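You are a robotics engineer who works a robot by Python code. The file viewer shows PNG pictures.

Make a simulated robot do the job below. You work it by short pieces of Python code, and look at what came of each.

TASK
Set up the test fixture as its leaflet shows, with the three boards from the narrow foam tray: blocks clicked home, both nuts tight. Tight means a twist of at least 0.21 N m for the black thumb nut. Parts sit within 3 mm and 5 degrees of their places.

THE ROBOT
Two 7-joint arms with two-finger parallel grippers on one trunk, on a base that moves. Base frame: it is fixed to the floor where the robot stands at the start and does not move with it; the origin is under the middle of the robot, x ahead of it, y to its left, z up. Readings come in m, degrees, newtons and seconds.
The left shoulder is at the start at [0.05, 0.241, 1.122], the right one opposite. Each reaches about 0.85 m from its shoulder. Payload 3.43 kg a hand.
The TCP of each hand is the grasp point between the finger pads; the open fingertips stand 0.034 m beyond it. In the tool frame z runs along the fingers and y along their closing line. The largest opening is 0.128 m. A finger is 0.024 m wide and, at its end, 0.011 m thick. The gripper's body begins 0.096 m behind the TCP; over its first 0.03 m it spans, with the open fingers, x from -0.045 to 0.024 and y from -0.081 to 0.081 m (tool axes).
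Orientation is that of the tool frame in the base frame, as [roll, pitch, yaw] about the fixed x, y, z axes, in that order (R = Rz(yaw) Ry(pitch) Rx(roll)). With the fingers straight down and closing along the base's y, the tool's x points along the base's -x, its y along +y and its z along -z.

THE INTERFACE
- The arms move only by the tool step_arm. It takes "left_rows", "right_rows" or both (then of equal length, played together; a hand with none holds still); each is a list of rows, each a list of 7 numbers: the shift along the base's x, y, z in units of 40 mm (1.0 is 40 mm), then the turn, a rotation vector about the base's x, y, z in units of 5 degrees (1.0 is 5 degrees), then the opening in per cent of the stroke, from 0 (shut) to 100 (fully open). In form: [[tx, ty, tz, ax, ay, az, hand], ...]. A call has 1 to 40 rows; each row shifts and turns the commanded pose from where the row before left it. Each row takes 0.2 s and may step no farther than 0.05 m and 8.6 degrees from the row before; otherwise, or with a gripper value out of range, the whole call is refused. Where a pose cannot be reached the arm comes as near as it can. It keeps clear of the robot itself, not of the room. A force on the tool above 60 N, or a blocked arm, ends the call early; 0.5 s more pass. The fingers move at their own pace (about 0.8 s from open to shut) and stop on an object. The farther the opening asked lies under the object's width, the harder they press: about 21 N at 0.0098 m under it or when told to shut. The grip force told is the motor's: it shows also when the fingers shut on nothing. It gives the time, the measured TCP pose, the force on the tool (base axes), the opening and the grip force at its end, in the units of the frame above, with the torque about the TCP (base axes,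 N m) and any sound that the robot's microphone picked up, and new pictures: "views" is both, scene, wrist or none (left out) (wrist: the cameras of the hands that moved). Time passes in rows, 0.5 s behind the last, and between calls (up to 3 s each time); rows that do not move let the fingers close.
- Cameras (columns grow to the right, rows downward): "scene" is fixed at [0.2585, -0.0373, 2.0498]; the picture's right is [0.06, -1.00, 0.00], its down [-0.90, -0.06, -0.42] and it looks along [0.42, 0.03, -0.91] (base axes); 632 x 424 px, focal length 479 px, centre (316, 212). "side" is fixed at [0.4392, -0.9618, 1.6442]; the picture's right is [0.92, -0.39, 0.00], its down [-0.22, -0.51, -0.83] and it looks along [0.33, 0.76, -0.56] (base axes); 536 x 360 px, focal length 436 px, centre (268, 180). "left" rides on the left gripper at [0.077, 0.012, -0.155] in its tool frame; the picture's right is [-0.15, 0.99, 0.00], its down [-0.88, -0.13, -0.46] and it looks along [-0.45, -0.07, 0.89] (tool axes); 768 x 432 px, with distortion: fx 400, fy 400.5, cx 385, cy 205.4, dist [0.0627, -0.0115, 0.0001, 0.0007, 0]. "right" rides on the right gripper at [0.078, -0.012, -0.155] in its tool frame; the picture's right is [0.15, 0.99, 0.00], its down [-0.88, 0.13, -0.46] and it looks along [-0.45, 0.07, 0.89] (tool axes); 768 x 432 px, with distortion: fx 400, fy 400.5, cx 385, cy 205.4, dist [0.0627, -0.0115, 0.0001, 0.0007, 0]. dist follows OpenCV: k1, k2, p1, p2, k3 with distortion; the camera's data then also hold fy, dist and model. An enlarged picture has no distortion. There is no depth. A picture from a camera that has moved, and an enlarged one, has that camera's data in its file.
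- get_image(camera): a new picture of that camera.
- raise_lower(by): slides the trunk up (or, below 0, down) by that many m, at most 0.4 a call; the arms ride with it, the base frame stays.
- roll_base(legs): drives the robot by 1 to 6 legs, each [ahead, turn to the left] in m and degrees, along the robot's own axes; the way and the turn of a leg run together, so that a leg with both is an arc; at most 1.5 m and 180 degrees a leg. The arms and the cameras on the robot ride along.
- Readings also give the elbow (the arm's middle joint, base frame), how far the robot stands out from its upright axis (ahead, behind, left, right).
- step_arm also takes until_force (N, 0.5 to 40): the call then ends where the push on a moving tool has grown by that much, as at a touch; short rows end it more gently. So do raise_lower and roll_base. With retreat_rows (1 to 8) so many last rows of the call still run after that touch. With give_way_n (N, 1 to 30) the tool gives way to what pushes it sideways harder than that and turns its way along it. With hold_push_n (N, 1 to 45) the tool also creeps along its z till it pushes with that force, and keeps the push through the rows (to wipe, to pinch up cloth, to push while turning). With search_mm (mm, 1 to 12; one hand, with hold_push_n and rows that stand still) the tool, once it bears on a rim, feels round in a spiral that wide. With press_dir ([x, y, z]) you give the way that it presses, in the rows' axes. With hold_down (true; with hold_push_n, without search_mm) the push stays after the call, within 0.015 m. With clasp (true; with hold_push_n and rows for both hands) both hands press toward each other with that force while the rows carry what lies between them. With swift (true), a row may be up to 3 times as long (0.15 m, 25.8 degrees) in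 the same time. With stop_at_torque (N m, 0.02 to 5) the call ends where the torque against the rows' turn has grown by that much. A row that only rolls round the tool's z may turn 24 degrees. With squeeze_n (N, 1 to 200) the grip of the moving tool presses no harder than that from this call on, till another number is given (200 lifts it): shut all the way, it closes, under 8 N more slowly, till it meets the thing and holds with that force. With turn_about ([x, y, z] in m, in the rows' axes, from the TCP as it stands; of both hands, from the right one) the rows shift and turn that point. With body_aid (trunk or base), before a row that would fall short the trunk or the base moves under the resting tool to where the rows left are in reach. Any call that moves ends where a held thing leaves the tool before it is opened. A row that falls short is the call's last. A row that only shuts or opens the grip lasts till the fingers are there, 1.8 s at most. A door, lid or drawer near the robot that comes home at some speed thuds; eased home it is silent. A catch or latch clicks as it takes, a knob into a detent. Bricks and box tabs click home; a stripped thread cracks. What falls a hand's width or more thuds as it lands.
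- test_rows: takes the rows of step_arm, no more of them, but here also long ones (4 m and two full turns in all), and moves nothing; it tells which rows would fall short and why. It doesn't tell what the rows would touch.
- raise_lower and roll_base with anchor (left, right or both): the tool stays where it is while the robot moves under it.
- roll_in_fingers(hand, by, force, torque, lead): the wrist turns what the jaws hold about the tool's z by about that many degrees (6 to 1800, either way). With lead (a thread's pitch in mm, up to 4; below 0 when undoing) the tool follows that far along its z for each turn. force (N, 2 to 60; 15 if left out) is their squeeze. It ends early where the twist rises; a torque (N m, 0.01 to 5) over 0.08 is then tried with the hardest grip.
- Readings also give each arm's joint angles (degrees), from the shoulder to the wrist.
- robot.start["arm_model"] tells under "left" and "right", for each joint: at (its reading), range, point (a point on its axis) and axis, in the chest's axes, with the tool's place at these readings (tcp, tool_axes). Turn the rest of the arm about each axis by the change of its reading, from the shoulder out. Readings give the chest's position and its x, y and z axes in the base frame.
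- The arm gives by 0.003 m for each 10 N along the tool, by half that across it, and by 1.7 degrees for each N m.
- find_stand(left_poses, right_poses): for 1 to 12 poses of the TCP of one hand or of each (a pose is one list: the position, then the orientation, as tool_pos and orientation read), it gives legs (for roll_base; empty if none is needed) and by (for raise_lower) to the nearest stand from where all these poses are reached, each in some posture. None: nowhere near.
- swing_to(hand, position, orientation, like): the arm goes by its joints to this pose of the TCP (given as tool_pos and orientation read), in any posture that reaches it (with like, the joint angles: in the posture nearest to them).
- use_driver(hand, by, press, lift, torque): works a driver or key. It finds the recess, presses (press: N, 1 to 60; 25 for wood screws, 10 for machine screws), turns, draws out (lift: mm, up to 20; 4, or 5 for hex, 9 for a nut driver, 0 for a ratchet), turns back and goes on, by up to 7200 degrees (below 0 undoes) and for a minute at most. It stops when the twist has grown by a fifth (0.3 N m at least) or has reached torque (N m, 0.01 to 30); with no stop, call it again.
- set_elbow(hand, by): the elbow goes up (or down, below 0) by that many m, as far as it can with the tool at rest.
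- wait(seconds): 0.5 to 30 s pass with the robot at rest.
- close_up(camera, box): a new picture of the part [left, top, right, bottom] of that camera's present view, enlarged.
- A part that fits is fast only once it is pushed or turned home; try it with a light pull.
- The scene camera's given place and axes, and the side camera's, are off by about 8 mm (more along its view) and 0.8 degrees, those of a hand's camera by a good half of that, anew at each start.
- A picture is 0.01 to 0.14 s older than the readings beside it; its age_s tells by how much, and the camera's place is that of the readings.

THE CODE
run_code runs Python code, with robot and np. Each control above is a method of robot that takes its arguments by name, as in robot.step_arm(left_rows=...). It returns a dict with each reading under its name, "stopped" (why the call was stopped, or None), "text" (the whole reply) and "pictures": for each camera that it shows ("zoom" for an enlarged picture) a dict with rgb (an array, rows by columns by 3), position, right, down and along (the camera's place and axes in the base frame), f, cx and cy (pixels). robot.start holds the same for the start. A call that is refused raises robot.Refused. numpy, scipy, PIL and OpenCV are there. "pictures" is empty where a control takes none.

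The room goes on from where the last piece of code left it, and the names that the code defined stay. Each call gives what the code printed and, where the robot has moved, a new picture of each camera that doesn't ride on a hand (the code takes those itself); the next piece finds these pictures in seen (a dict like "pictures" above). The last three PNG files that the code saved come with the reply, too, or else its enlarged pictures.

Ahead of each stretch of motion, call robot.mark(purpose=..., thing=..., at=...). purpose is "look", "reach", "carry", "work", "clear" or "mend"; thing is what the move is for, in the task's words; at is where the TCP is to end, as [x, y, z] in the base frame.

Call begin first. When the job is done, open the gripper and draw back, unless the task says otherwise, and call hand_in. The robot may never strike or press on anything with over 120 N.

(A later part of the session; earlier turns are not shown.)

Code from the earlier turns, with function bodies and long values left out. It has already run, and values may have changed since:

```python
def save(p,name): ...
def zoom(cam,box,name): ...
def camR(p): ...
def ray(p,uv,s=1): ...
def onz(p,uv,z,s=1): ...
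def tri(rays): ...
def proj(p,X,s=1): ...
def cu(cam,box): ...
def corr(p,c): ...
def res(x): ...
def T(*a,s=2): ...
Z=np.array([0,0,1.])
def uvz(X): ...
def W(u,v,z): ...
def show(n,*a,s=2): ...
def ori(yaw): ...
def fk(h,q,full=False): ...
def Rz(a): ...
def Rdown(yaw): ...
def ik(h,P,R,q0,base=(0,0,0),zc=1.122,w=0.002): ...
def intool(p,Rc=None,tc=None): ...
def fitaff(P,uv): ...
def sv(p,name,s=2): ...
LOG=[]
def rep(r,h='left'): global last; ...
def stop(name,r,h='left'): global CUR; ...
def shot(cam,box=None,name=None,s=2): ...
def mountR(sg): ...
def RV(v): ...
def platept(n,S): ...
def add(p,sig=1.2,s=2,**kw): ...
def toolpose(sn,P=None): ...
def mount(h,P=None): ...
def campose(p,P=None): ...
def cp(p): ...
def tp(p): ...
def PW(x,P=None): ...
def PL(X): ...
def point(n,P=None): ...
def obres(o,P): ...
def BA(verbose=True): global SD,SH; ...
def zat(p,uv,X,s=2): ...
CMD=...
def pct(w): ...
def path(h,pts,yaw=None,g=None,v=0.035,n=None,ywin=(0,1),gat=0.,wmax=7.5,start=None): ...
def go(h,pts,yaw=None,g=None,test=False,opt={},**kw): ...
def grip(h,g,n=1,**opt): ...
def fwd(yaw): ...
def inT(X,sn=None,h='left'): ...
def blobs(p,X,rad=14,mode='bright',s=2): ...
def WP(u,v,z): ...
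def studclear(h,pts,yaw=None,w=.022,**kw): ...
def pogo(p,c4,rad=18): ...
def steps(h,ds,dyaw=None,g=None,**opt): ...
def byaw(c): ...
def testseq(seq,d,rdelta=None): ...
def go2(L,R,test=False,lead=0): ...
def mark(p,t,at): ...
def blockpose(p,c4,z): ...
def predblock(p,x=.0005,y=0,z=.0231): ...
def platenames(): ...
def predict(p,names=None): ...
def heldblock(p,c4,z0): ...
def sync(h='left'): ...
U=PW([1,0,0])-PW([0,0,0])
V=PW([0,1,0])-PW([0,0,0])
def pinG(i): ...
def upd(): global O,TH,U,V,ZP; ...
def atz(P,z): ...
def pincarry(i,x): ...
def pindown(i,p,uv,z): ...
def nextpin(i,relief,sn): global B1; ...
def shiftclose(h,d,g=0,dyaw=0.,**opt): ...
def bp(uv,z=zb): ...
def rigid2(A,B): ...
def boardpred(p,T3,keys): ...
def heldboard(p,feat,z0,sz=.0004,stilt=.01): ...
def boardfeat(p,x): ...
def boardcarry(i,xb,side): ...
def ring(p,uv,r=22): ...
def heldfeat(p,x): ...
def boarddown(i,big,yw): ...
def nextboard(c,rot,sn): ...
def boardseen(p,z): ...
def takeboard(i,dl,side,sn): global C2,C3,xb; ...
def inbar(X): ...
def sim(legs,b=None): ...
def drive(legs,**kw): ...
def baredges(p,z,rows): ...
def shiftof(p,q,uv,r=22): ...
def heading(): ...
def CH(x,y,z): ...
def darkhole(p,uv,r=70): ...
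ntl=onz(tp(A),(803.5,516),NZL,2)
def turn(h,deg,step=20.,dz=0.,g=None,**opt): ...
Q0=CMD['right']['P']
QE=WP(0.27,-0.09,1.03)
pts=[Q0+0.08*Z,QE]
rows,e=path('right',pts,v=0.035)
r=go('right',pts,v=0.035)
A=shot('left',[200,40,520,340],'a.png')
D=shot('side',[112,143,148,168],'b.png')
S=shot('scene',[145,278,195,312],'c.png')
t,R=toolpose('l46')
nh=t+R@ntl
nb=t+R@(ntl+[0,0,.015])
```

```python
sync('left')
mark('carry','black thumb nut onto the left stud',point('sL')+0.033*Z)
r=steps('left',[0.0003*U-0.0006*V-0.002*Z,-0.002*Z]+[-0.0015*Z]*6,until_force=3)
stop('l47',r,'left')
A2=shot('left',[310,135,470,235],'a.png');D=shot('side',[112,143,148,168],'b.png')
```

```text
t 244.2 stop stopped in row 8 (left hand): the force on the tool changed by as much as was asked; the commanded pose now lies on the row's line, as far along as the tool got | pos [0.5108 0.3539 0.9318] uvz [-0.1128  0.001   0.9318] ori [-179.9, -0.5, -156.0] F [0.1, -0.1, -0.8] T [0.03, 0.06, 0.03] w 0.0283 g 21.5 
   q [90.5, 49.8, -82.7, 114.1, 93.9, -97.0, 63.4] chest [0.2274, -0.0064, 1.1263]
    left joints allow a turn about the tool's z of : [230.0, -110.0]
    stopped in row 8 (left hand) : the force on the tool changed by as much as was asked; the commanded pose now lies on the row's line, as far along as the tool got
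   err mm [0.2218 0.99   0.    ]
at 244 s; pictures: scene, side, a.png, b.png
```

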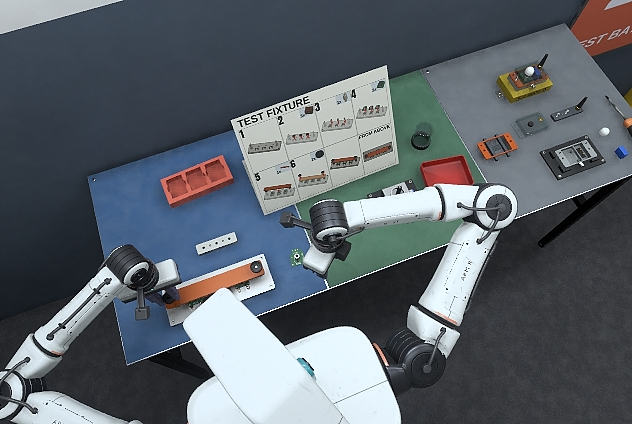

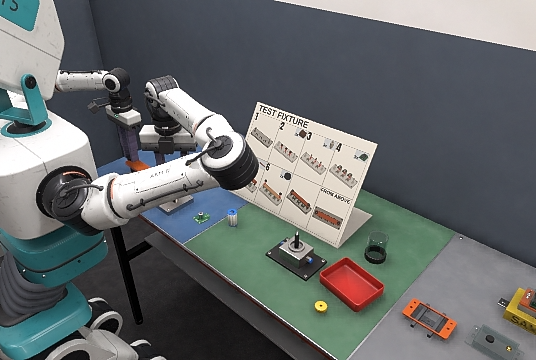

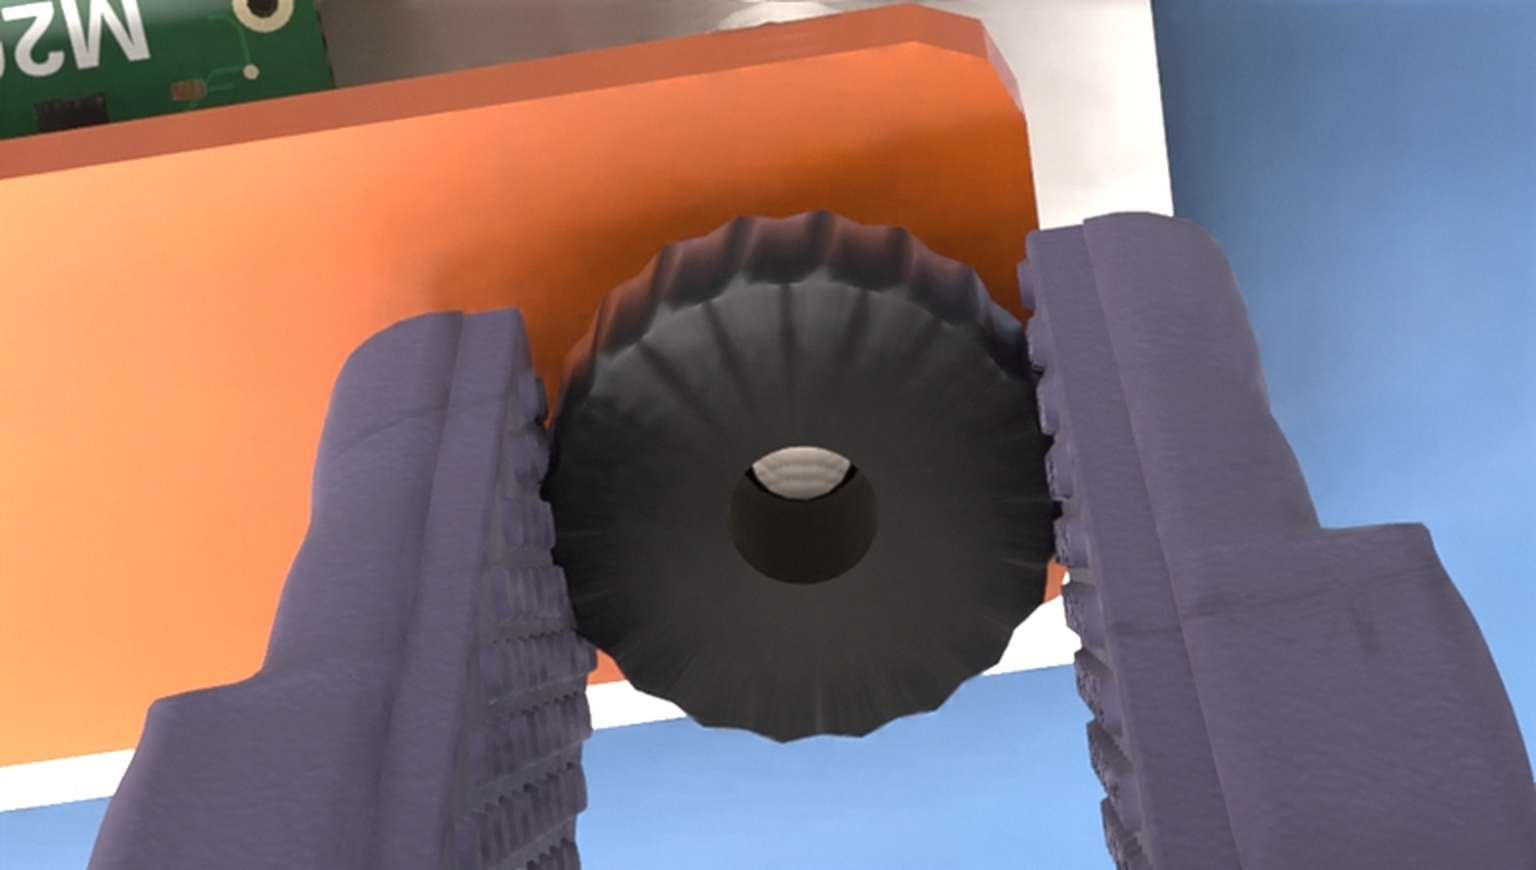

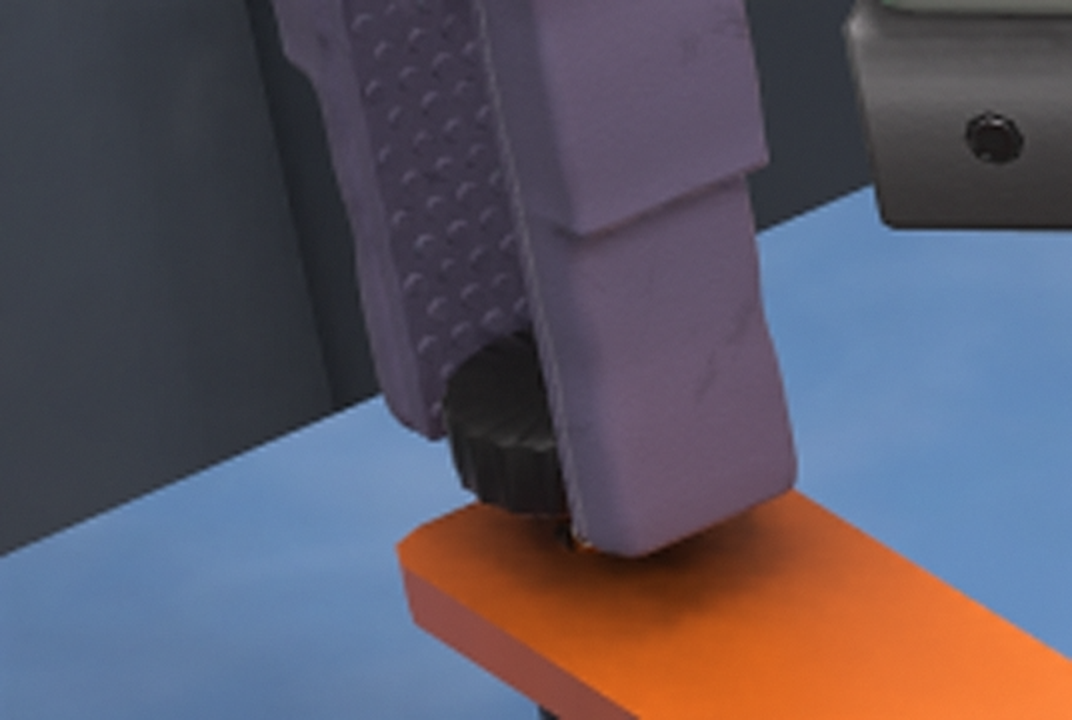

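```python
t=robot.test_rows(left_rows=[[0,0,0,0,0,-3.6,0]]*10)['text'];print(t);assert 'every row is in reach' in t
mark('work','black thumb nut on the left stud',point('sL')+0.029*Z)
r=turn('left',180,step=18,hold_push_n=4,stop_at_torque=0.2)
stop('l48',r,'left');D0=shot('side',[112,143,148,168],'c.png')
assert not r['stopped'] and np.linalg.norm(r['left_force'][:2])<8
r=robot.roll_in_fingers(hand='left',by=1800,force=15,torque=0.3,lead=1.25);rep(r,'left')
stop('l49',r,'left')
A2=shot('left',[310,135,470,235],'a.png');D=shot('side',[112,143,148,168],'b.png')
```

```text
every row is in reach
t 246.8 stop None | pos [0.511  0.3526 0.9306] uvz [-0.1116  0.0007  0.9306] ori [-179.8, 0.0, 24.1] F [-2.0, -0.4, 2.0] T [0.01, 0.0, 0.05] w 0.0283 g 20.6 
   q [84.8, 49.1, -75.9, 114.7, 90.9, -100.8, -116.0] chest [0.227, -0.0065, 1.1263]
    left joints allow a turn about the tool's z of : [50.0, -280.0]
t 314.8 stop the twist at the wrist rose to the torque asked for | pos [0.5098 0.3521 0.9295] uvz [-0.1116 -0.0006  0.9295] ori [179.7, 0.6, -122.1] F [-0.5, -0.5, -0.8] T [-0.06, 0.0, 0.01] w 0.0448 g 0.1 
   q [65.3, 42.5, -52.1, 115.1, 80.7, -116.1, 97.1] chest [0.2274, -0.0064, 1.1263]
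    left_mean force : [0.16, 0.11, -0.14]
    right_mean force : [-0.1, 0.15, -0.17]
    fingers rolled : 1344.0
    strokes : 11
at 315 s; pictures: scene, side, c.png, a.png, b.png
```

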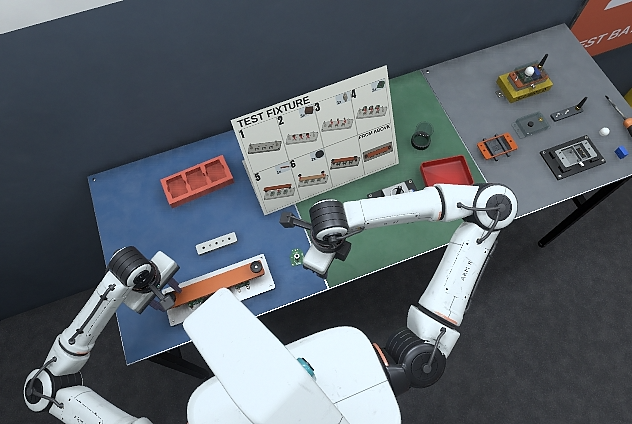

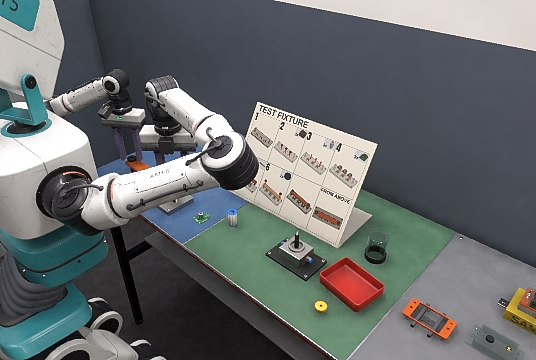

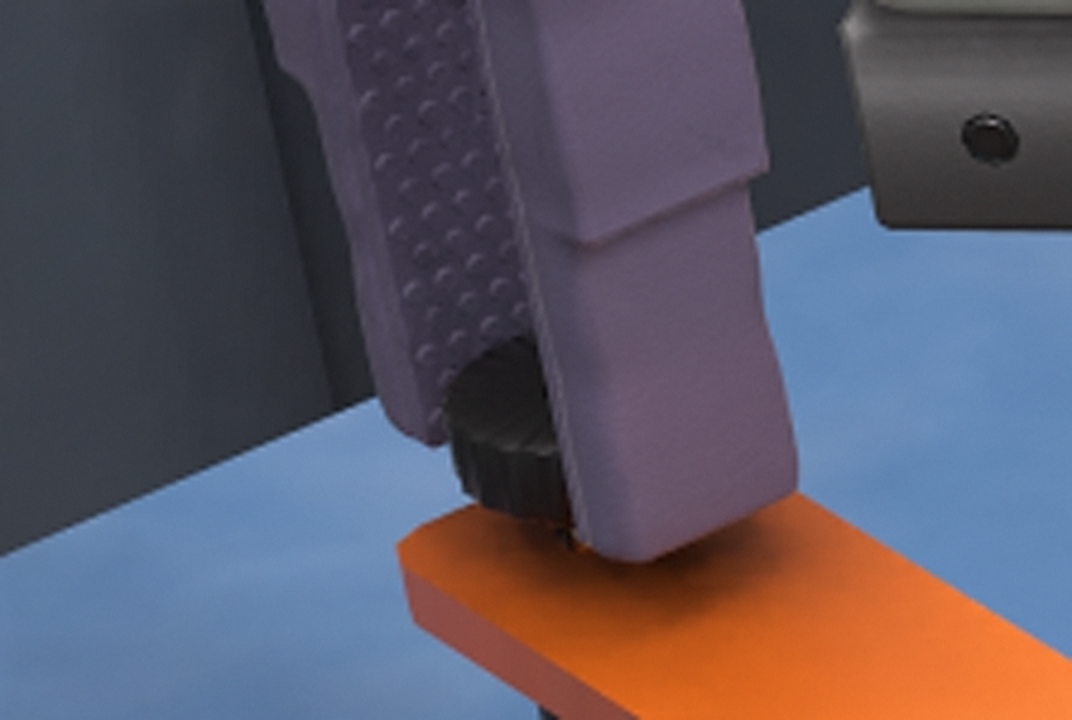

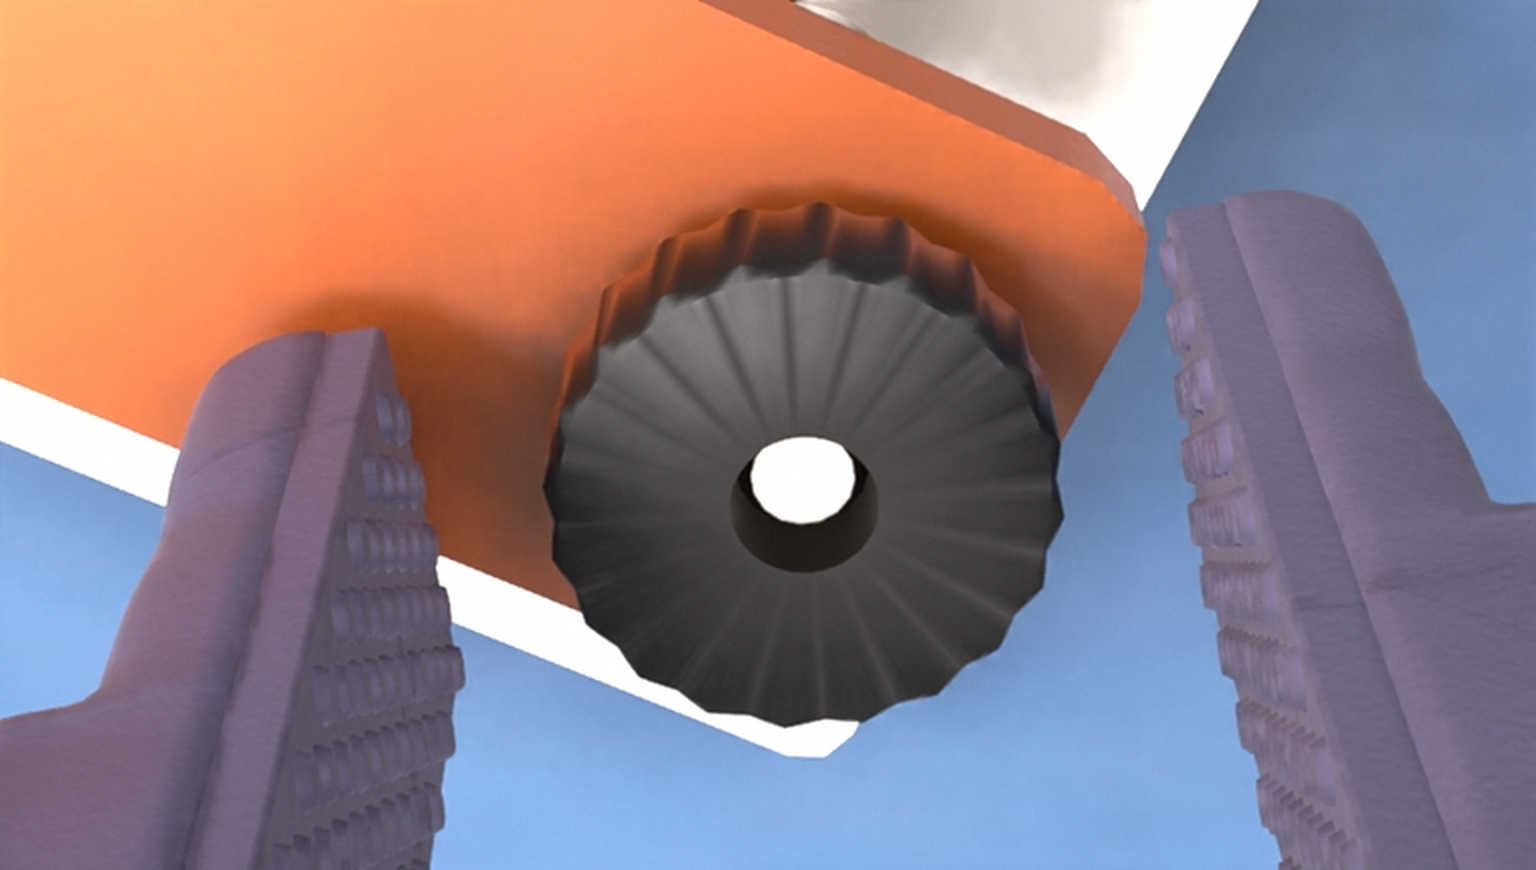

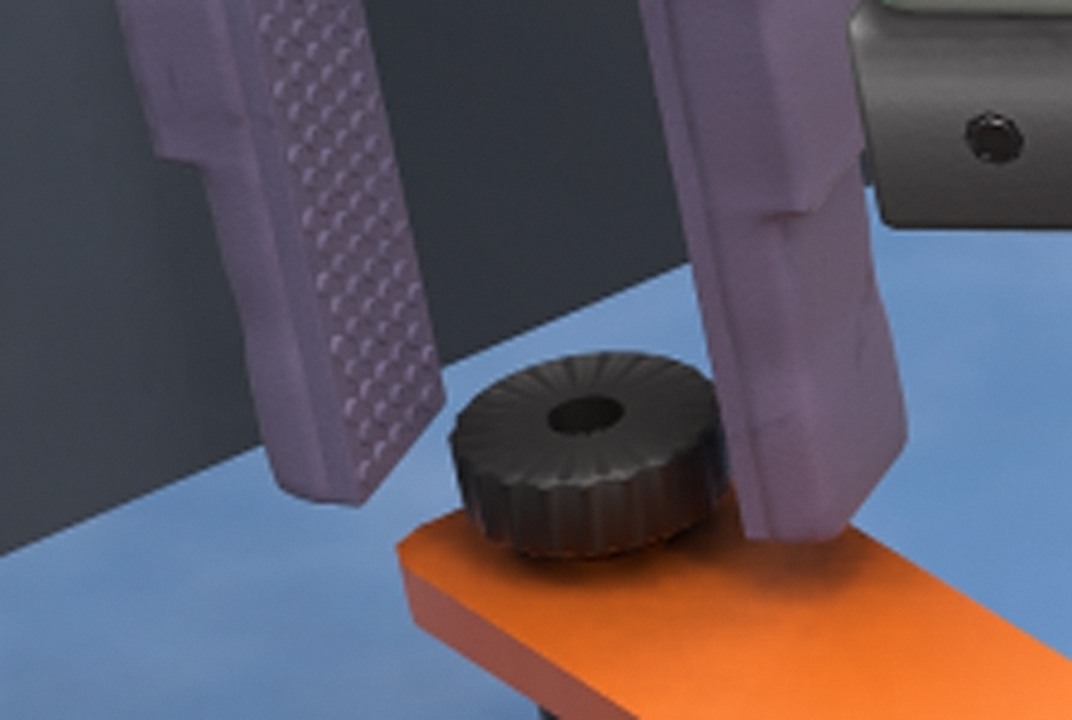

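```python
print('left nut top over plate',zat.__doc__, proj(cp(D),point('sL'),2),proj(cp(D),point('sL')+0.004*Z,2))
CMD['left']=dict(P=np.array(r['left_tool_pos']),yaw=57.9,g=pct(0.0448))
P0=CMD['left']['P'];PE=WP(-0.20,-0.06,1.04)
pts=[P0+0.08*Z,PE]
rows,e=path('left',pts,v=0.035);t=robot.test_rows(left_rows=rows)['text'];print(t)
assert 'every row is in reach' in t
mark('clear','black thumb nut on the left stud',PE)
r=go('left',pts,v=0.035);stop('l50',r,'left')
S=shot('scene',[140,230,290,330],'a.png');Lf=shot('scene',[228,60,404,218],'b.png');A=shot('left',[0,0,440,300],'c.png')
```

```text
left nut top over plate None [[589.2712 447.106 ]] [[583.106  417.2586]]
every row is in reach
t 316.6 stop None | pos [0.4199 0.4095 1.0391] uvz [-0.2006 -0.0594  1.0391] ori [179.9, 0.6, -122.0] F [0.9, -0.5, -0.8] T [-0.04, 0.01, -0.03] w 0.0448 g 0.0 
   q [93.1, 65.0, -62.8, 120.4, 106.9, -115.1, 92.0] chest [0.2274, -0.0064, 1.1262]
    left joints allow a turn about the tool's z of : [260.0, -80.0]
   err mm [ 0.3252  0.8312 -0.9   ]
at 317 s; pictures: scene, side, a.png, b.png, c.png
```

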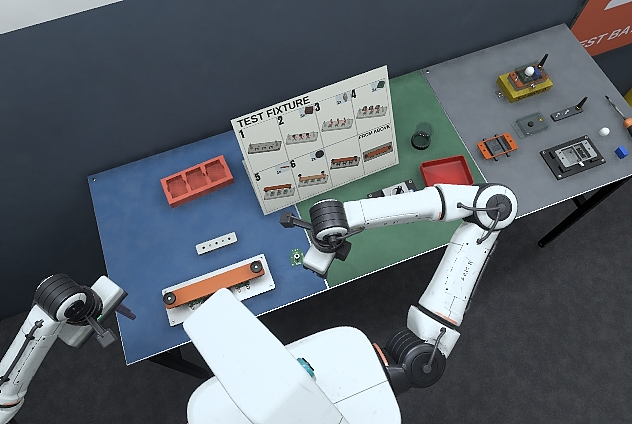

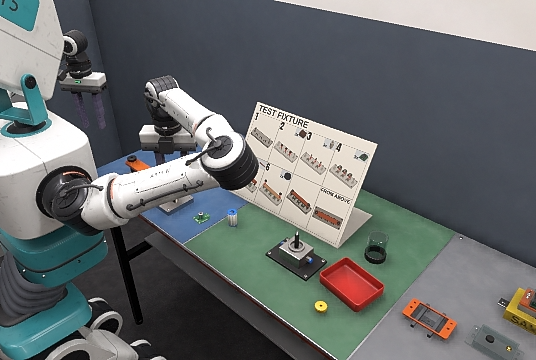

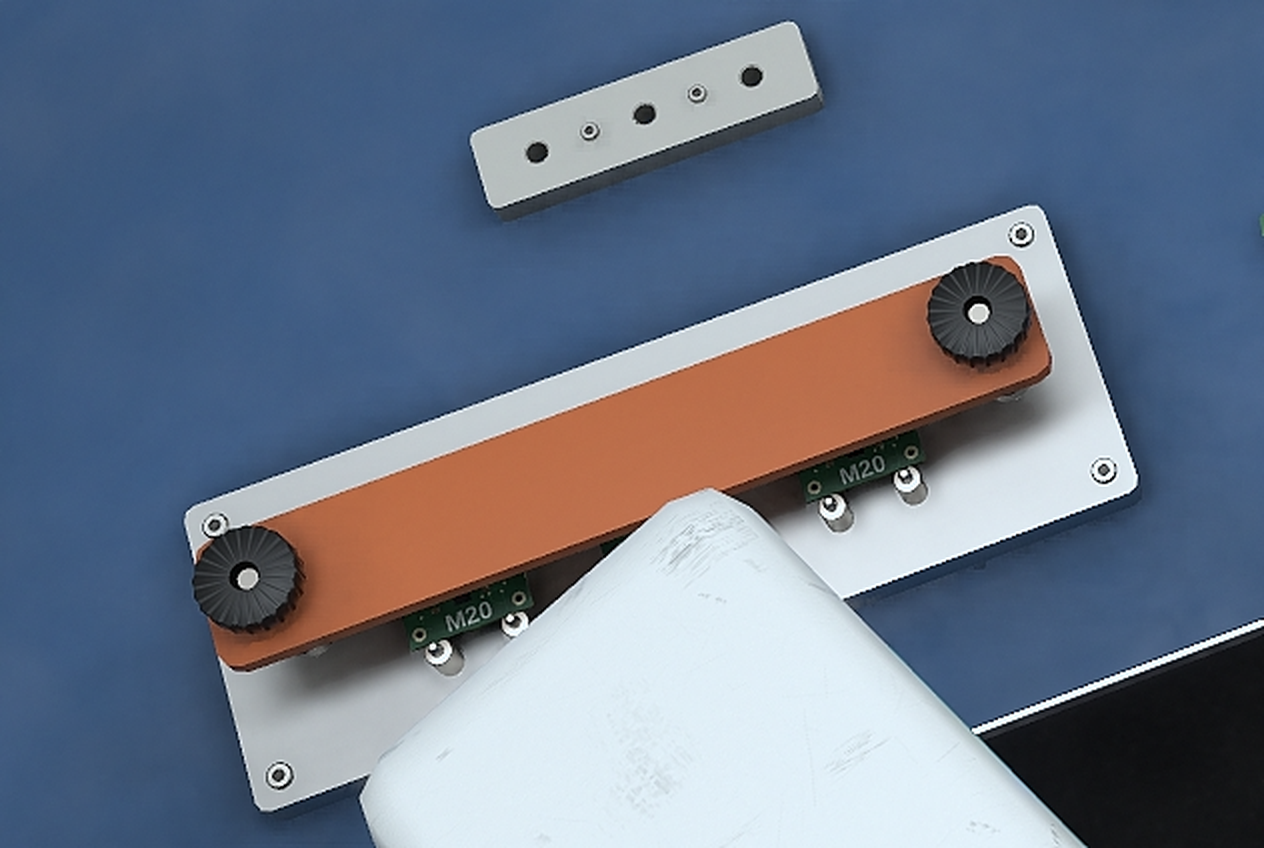

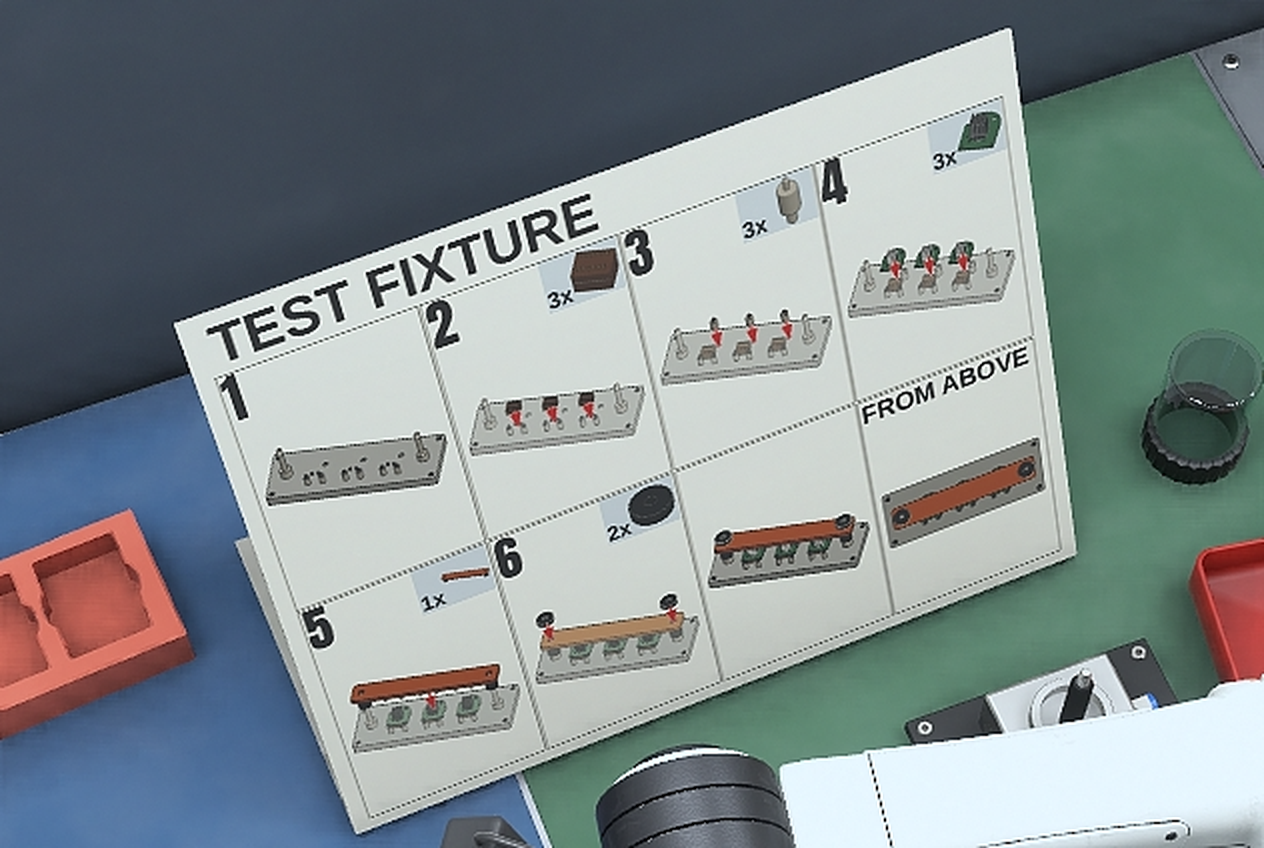

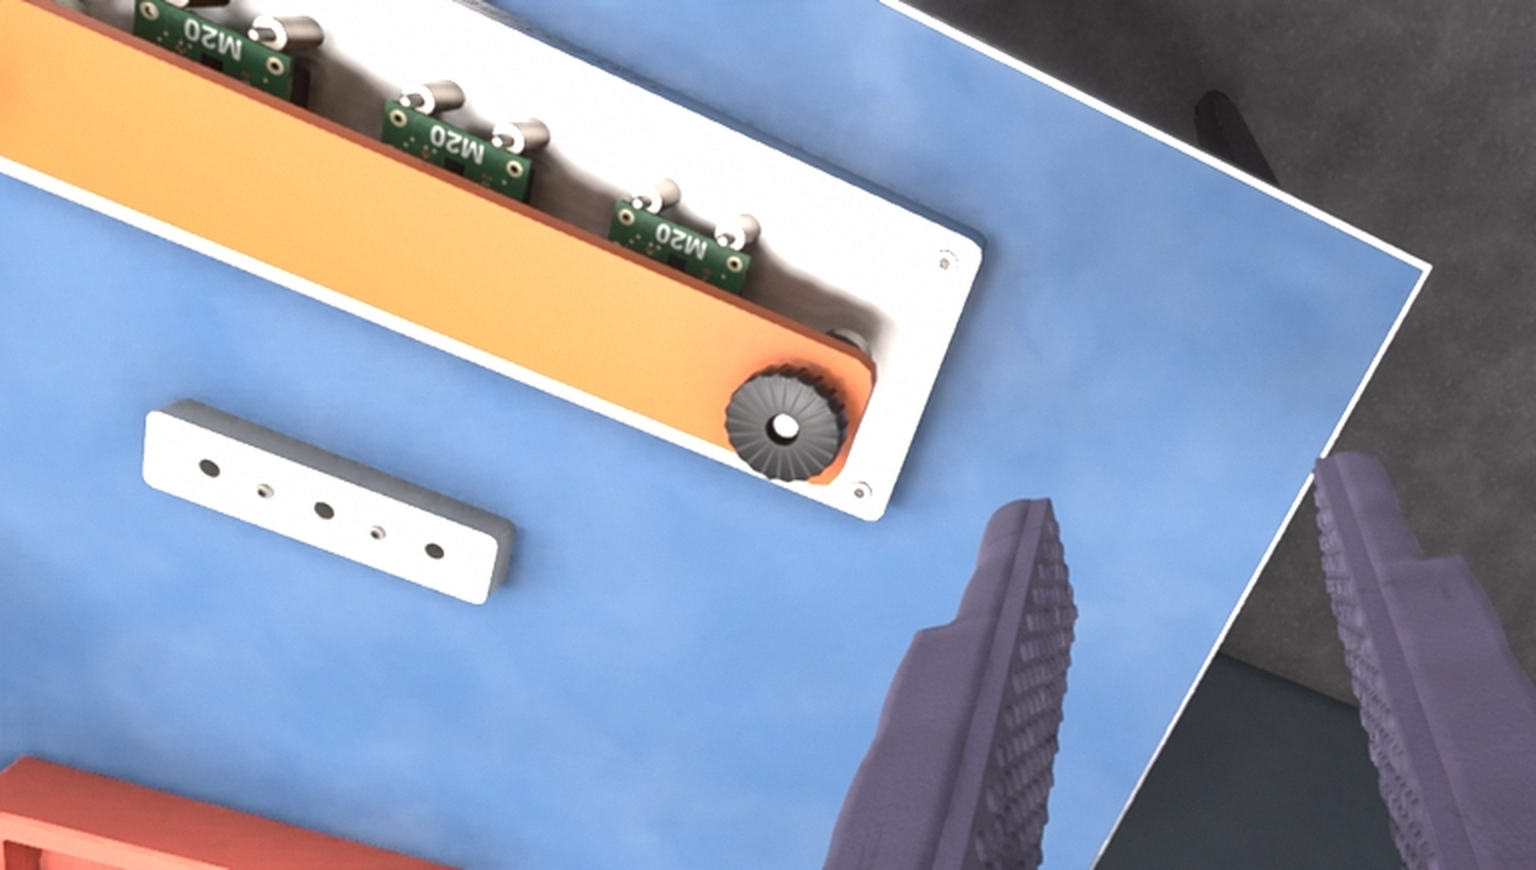

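```python
from PIL import Image
for cam,nm in(('scene','a.png'),('side','b.png')):
    a0=robot.start['pictures'][cam]['rgb'];a1=robot.get_image(camera=cam)['pictures'][cam]['rgb']
    im=Image.fromarray(np.hstack([a0,a1]).astype(np.uint8));im.resize((int(im.width*1.4),int(im.height*1.4)),Image.LANCZOS).save(nm)
print([ (l['t'],k,v) for l in LOG for k,v in l.items() if 'sound' in k.lower() or 'heard' in k.lower()])
```

```text
[(12.8, 'heard', 'snap'), (27.8, 'heard', 'snap'), (28.6, 'heard', 'pop'), (31.7, 'heard', 'snap'), (45.2, 'heard', 'snap')]
at 317 s; pictures: a.png, b.png
```

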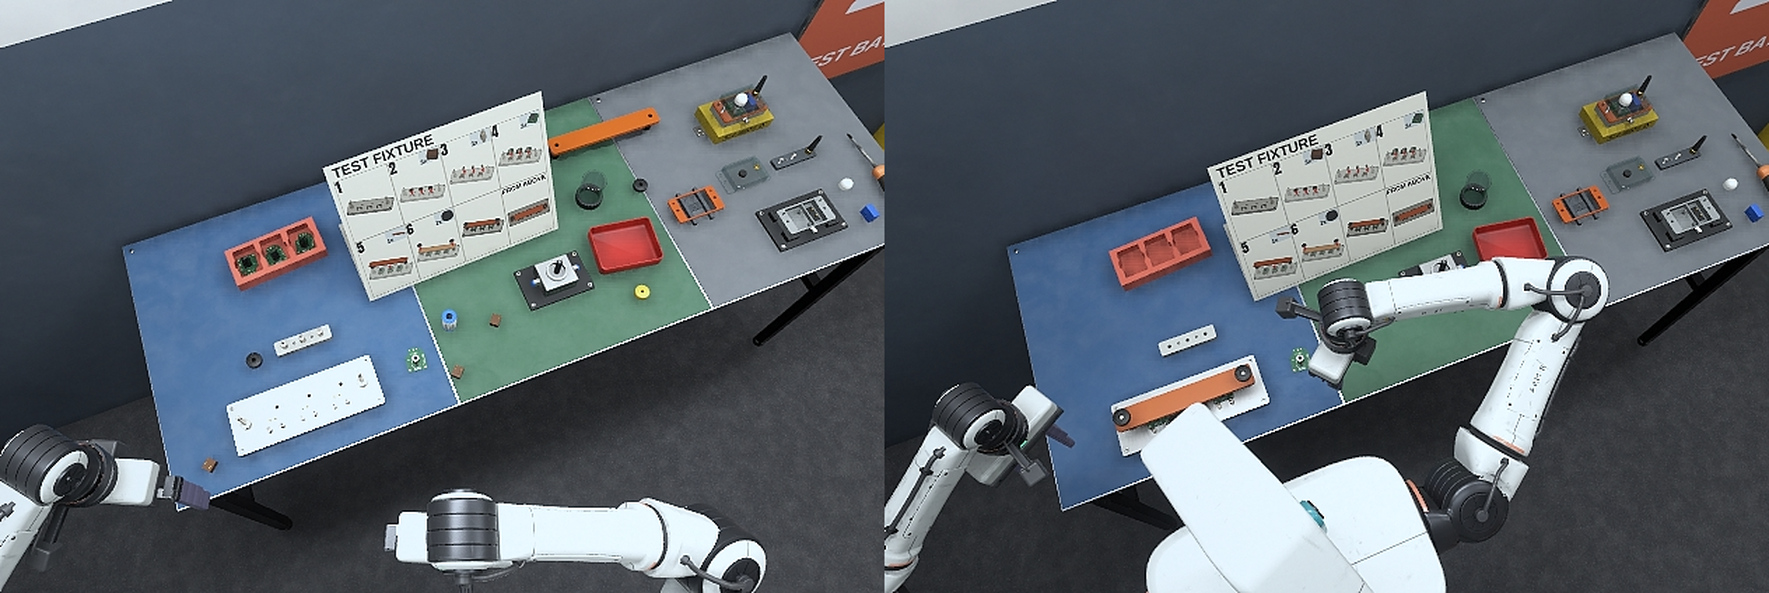

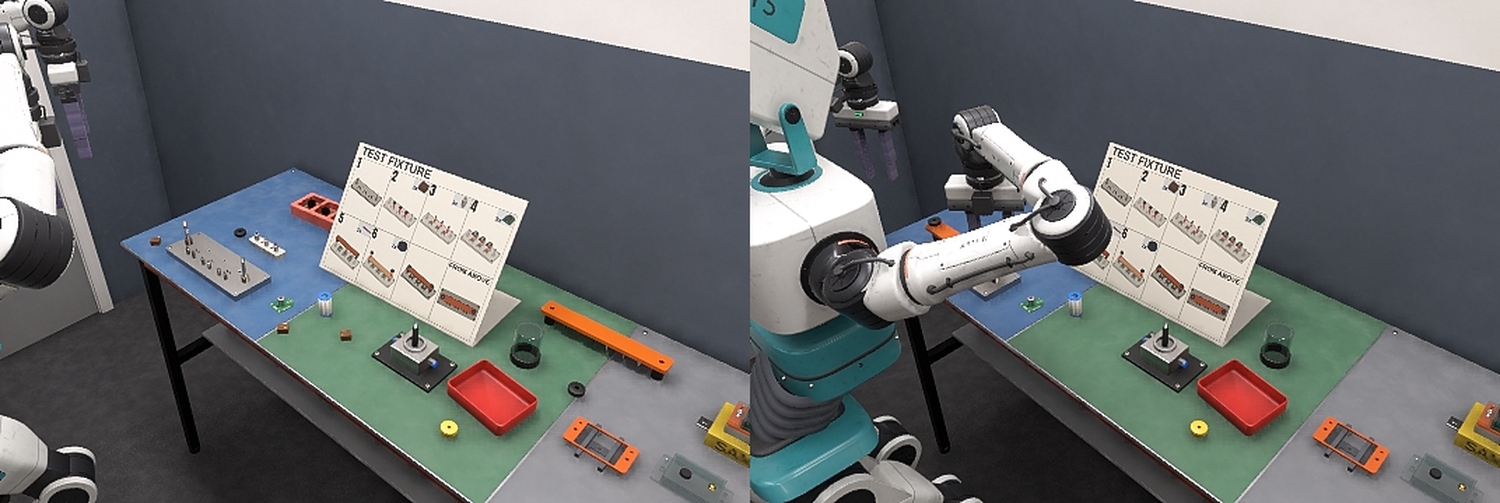

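Request:
hand_in()

```text
Handed in.
```

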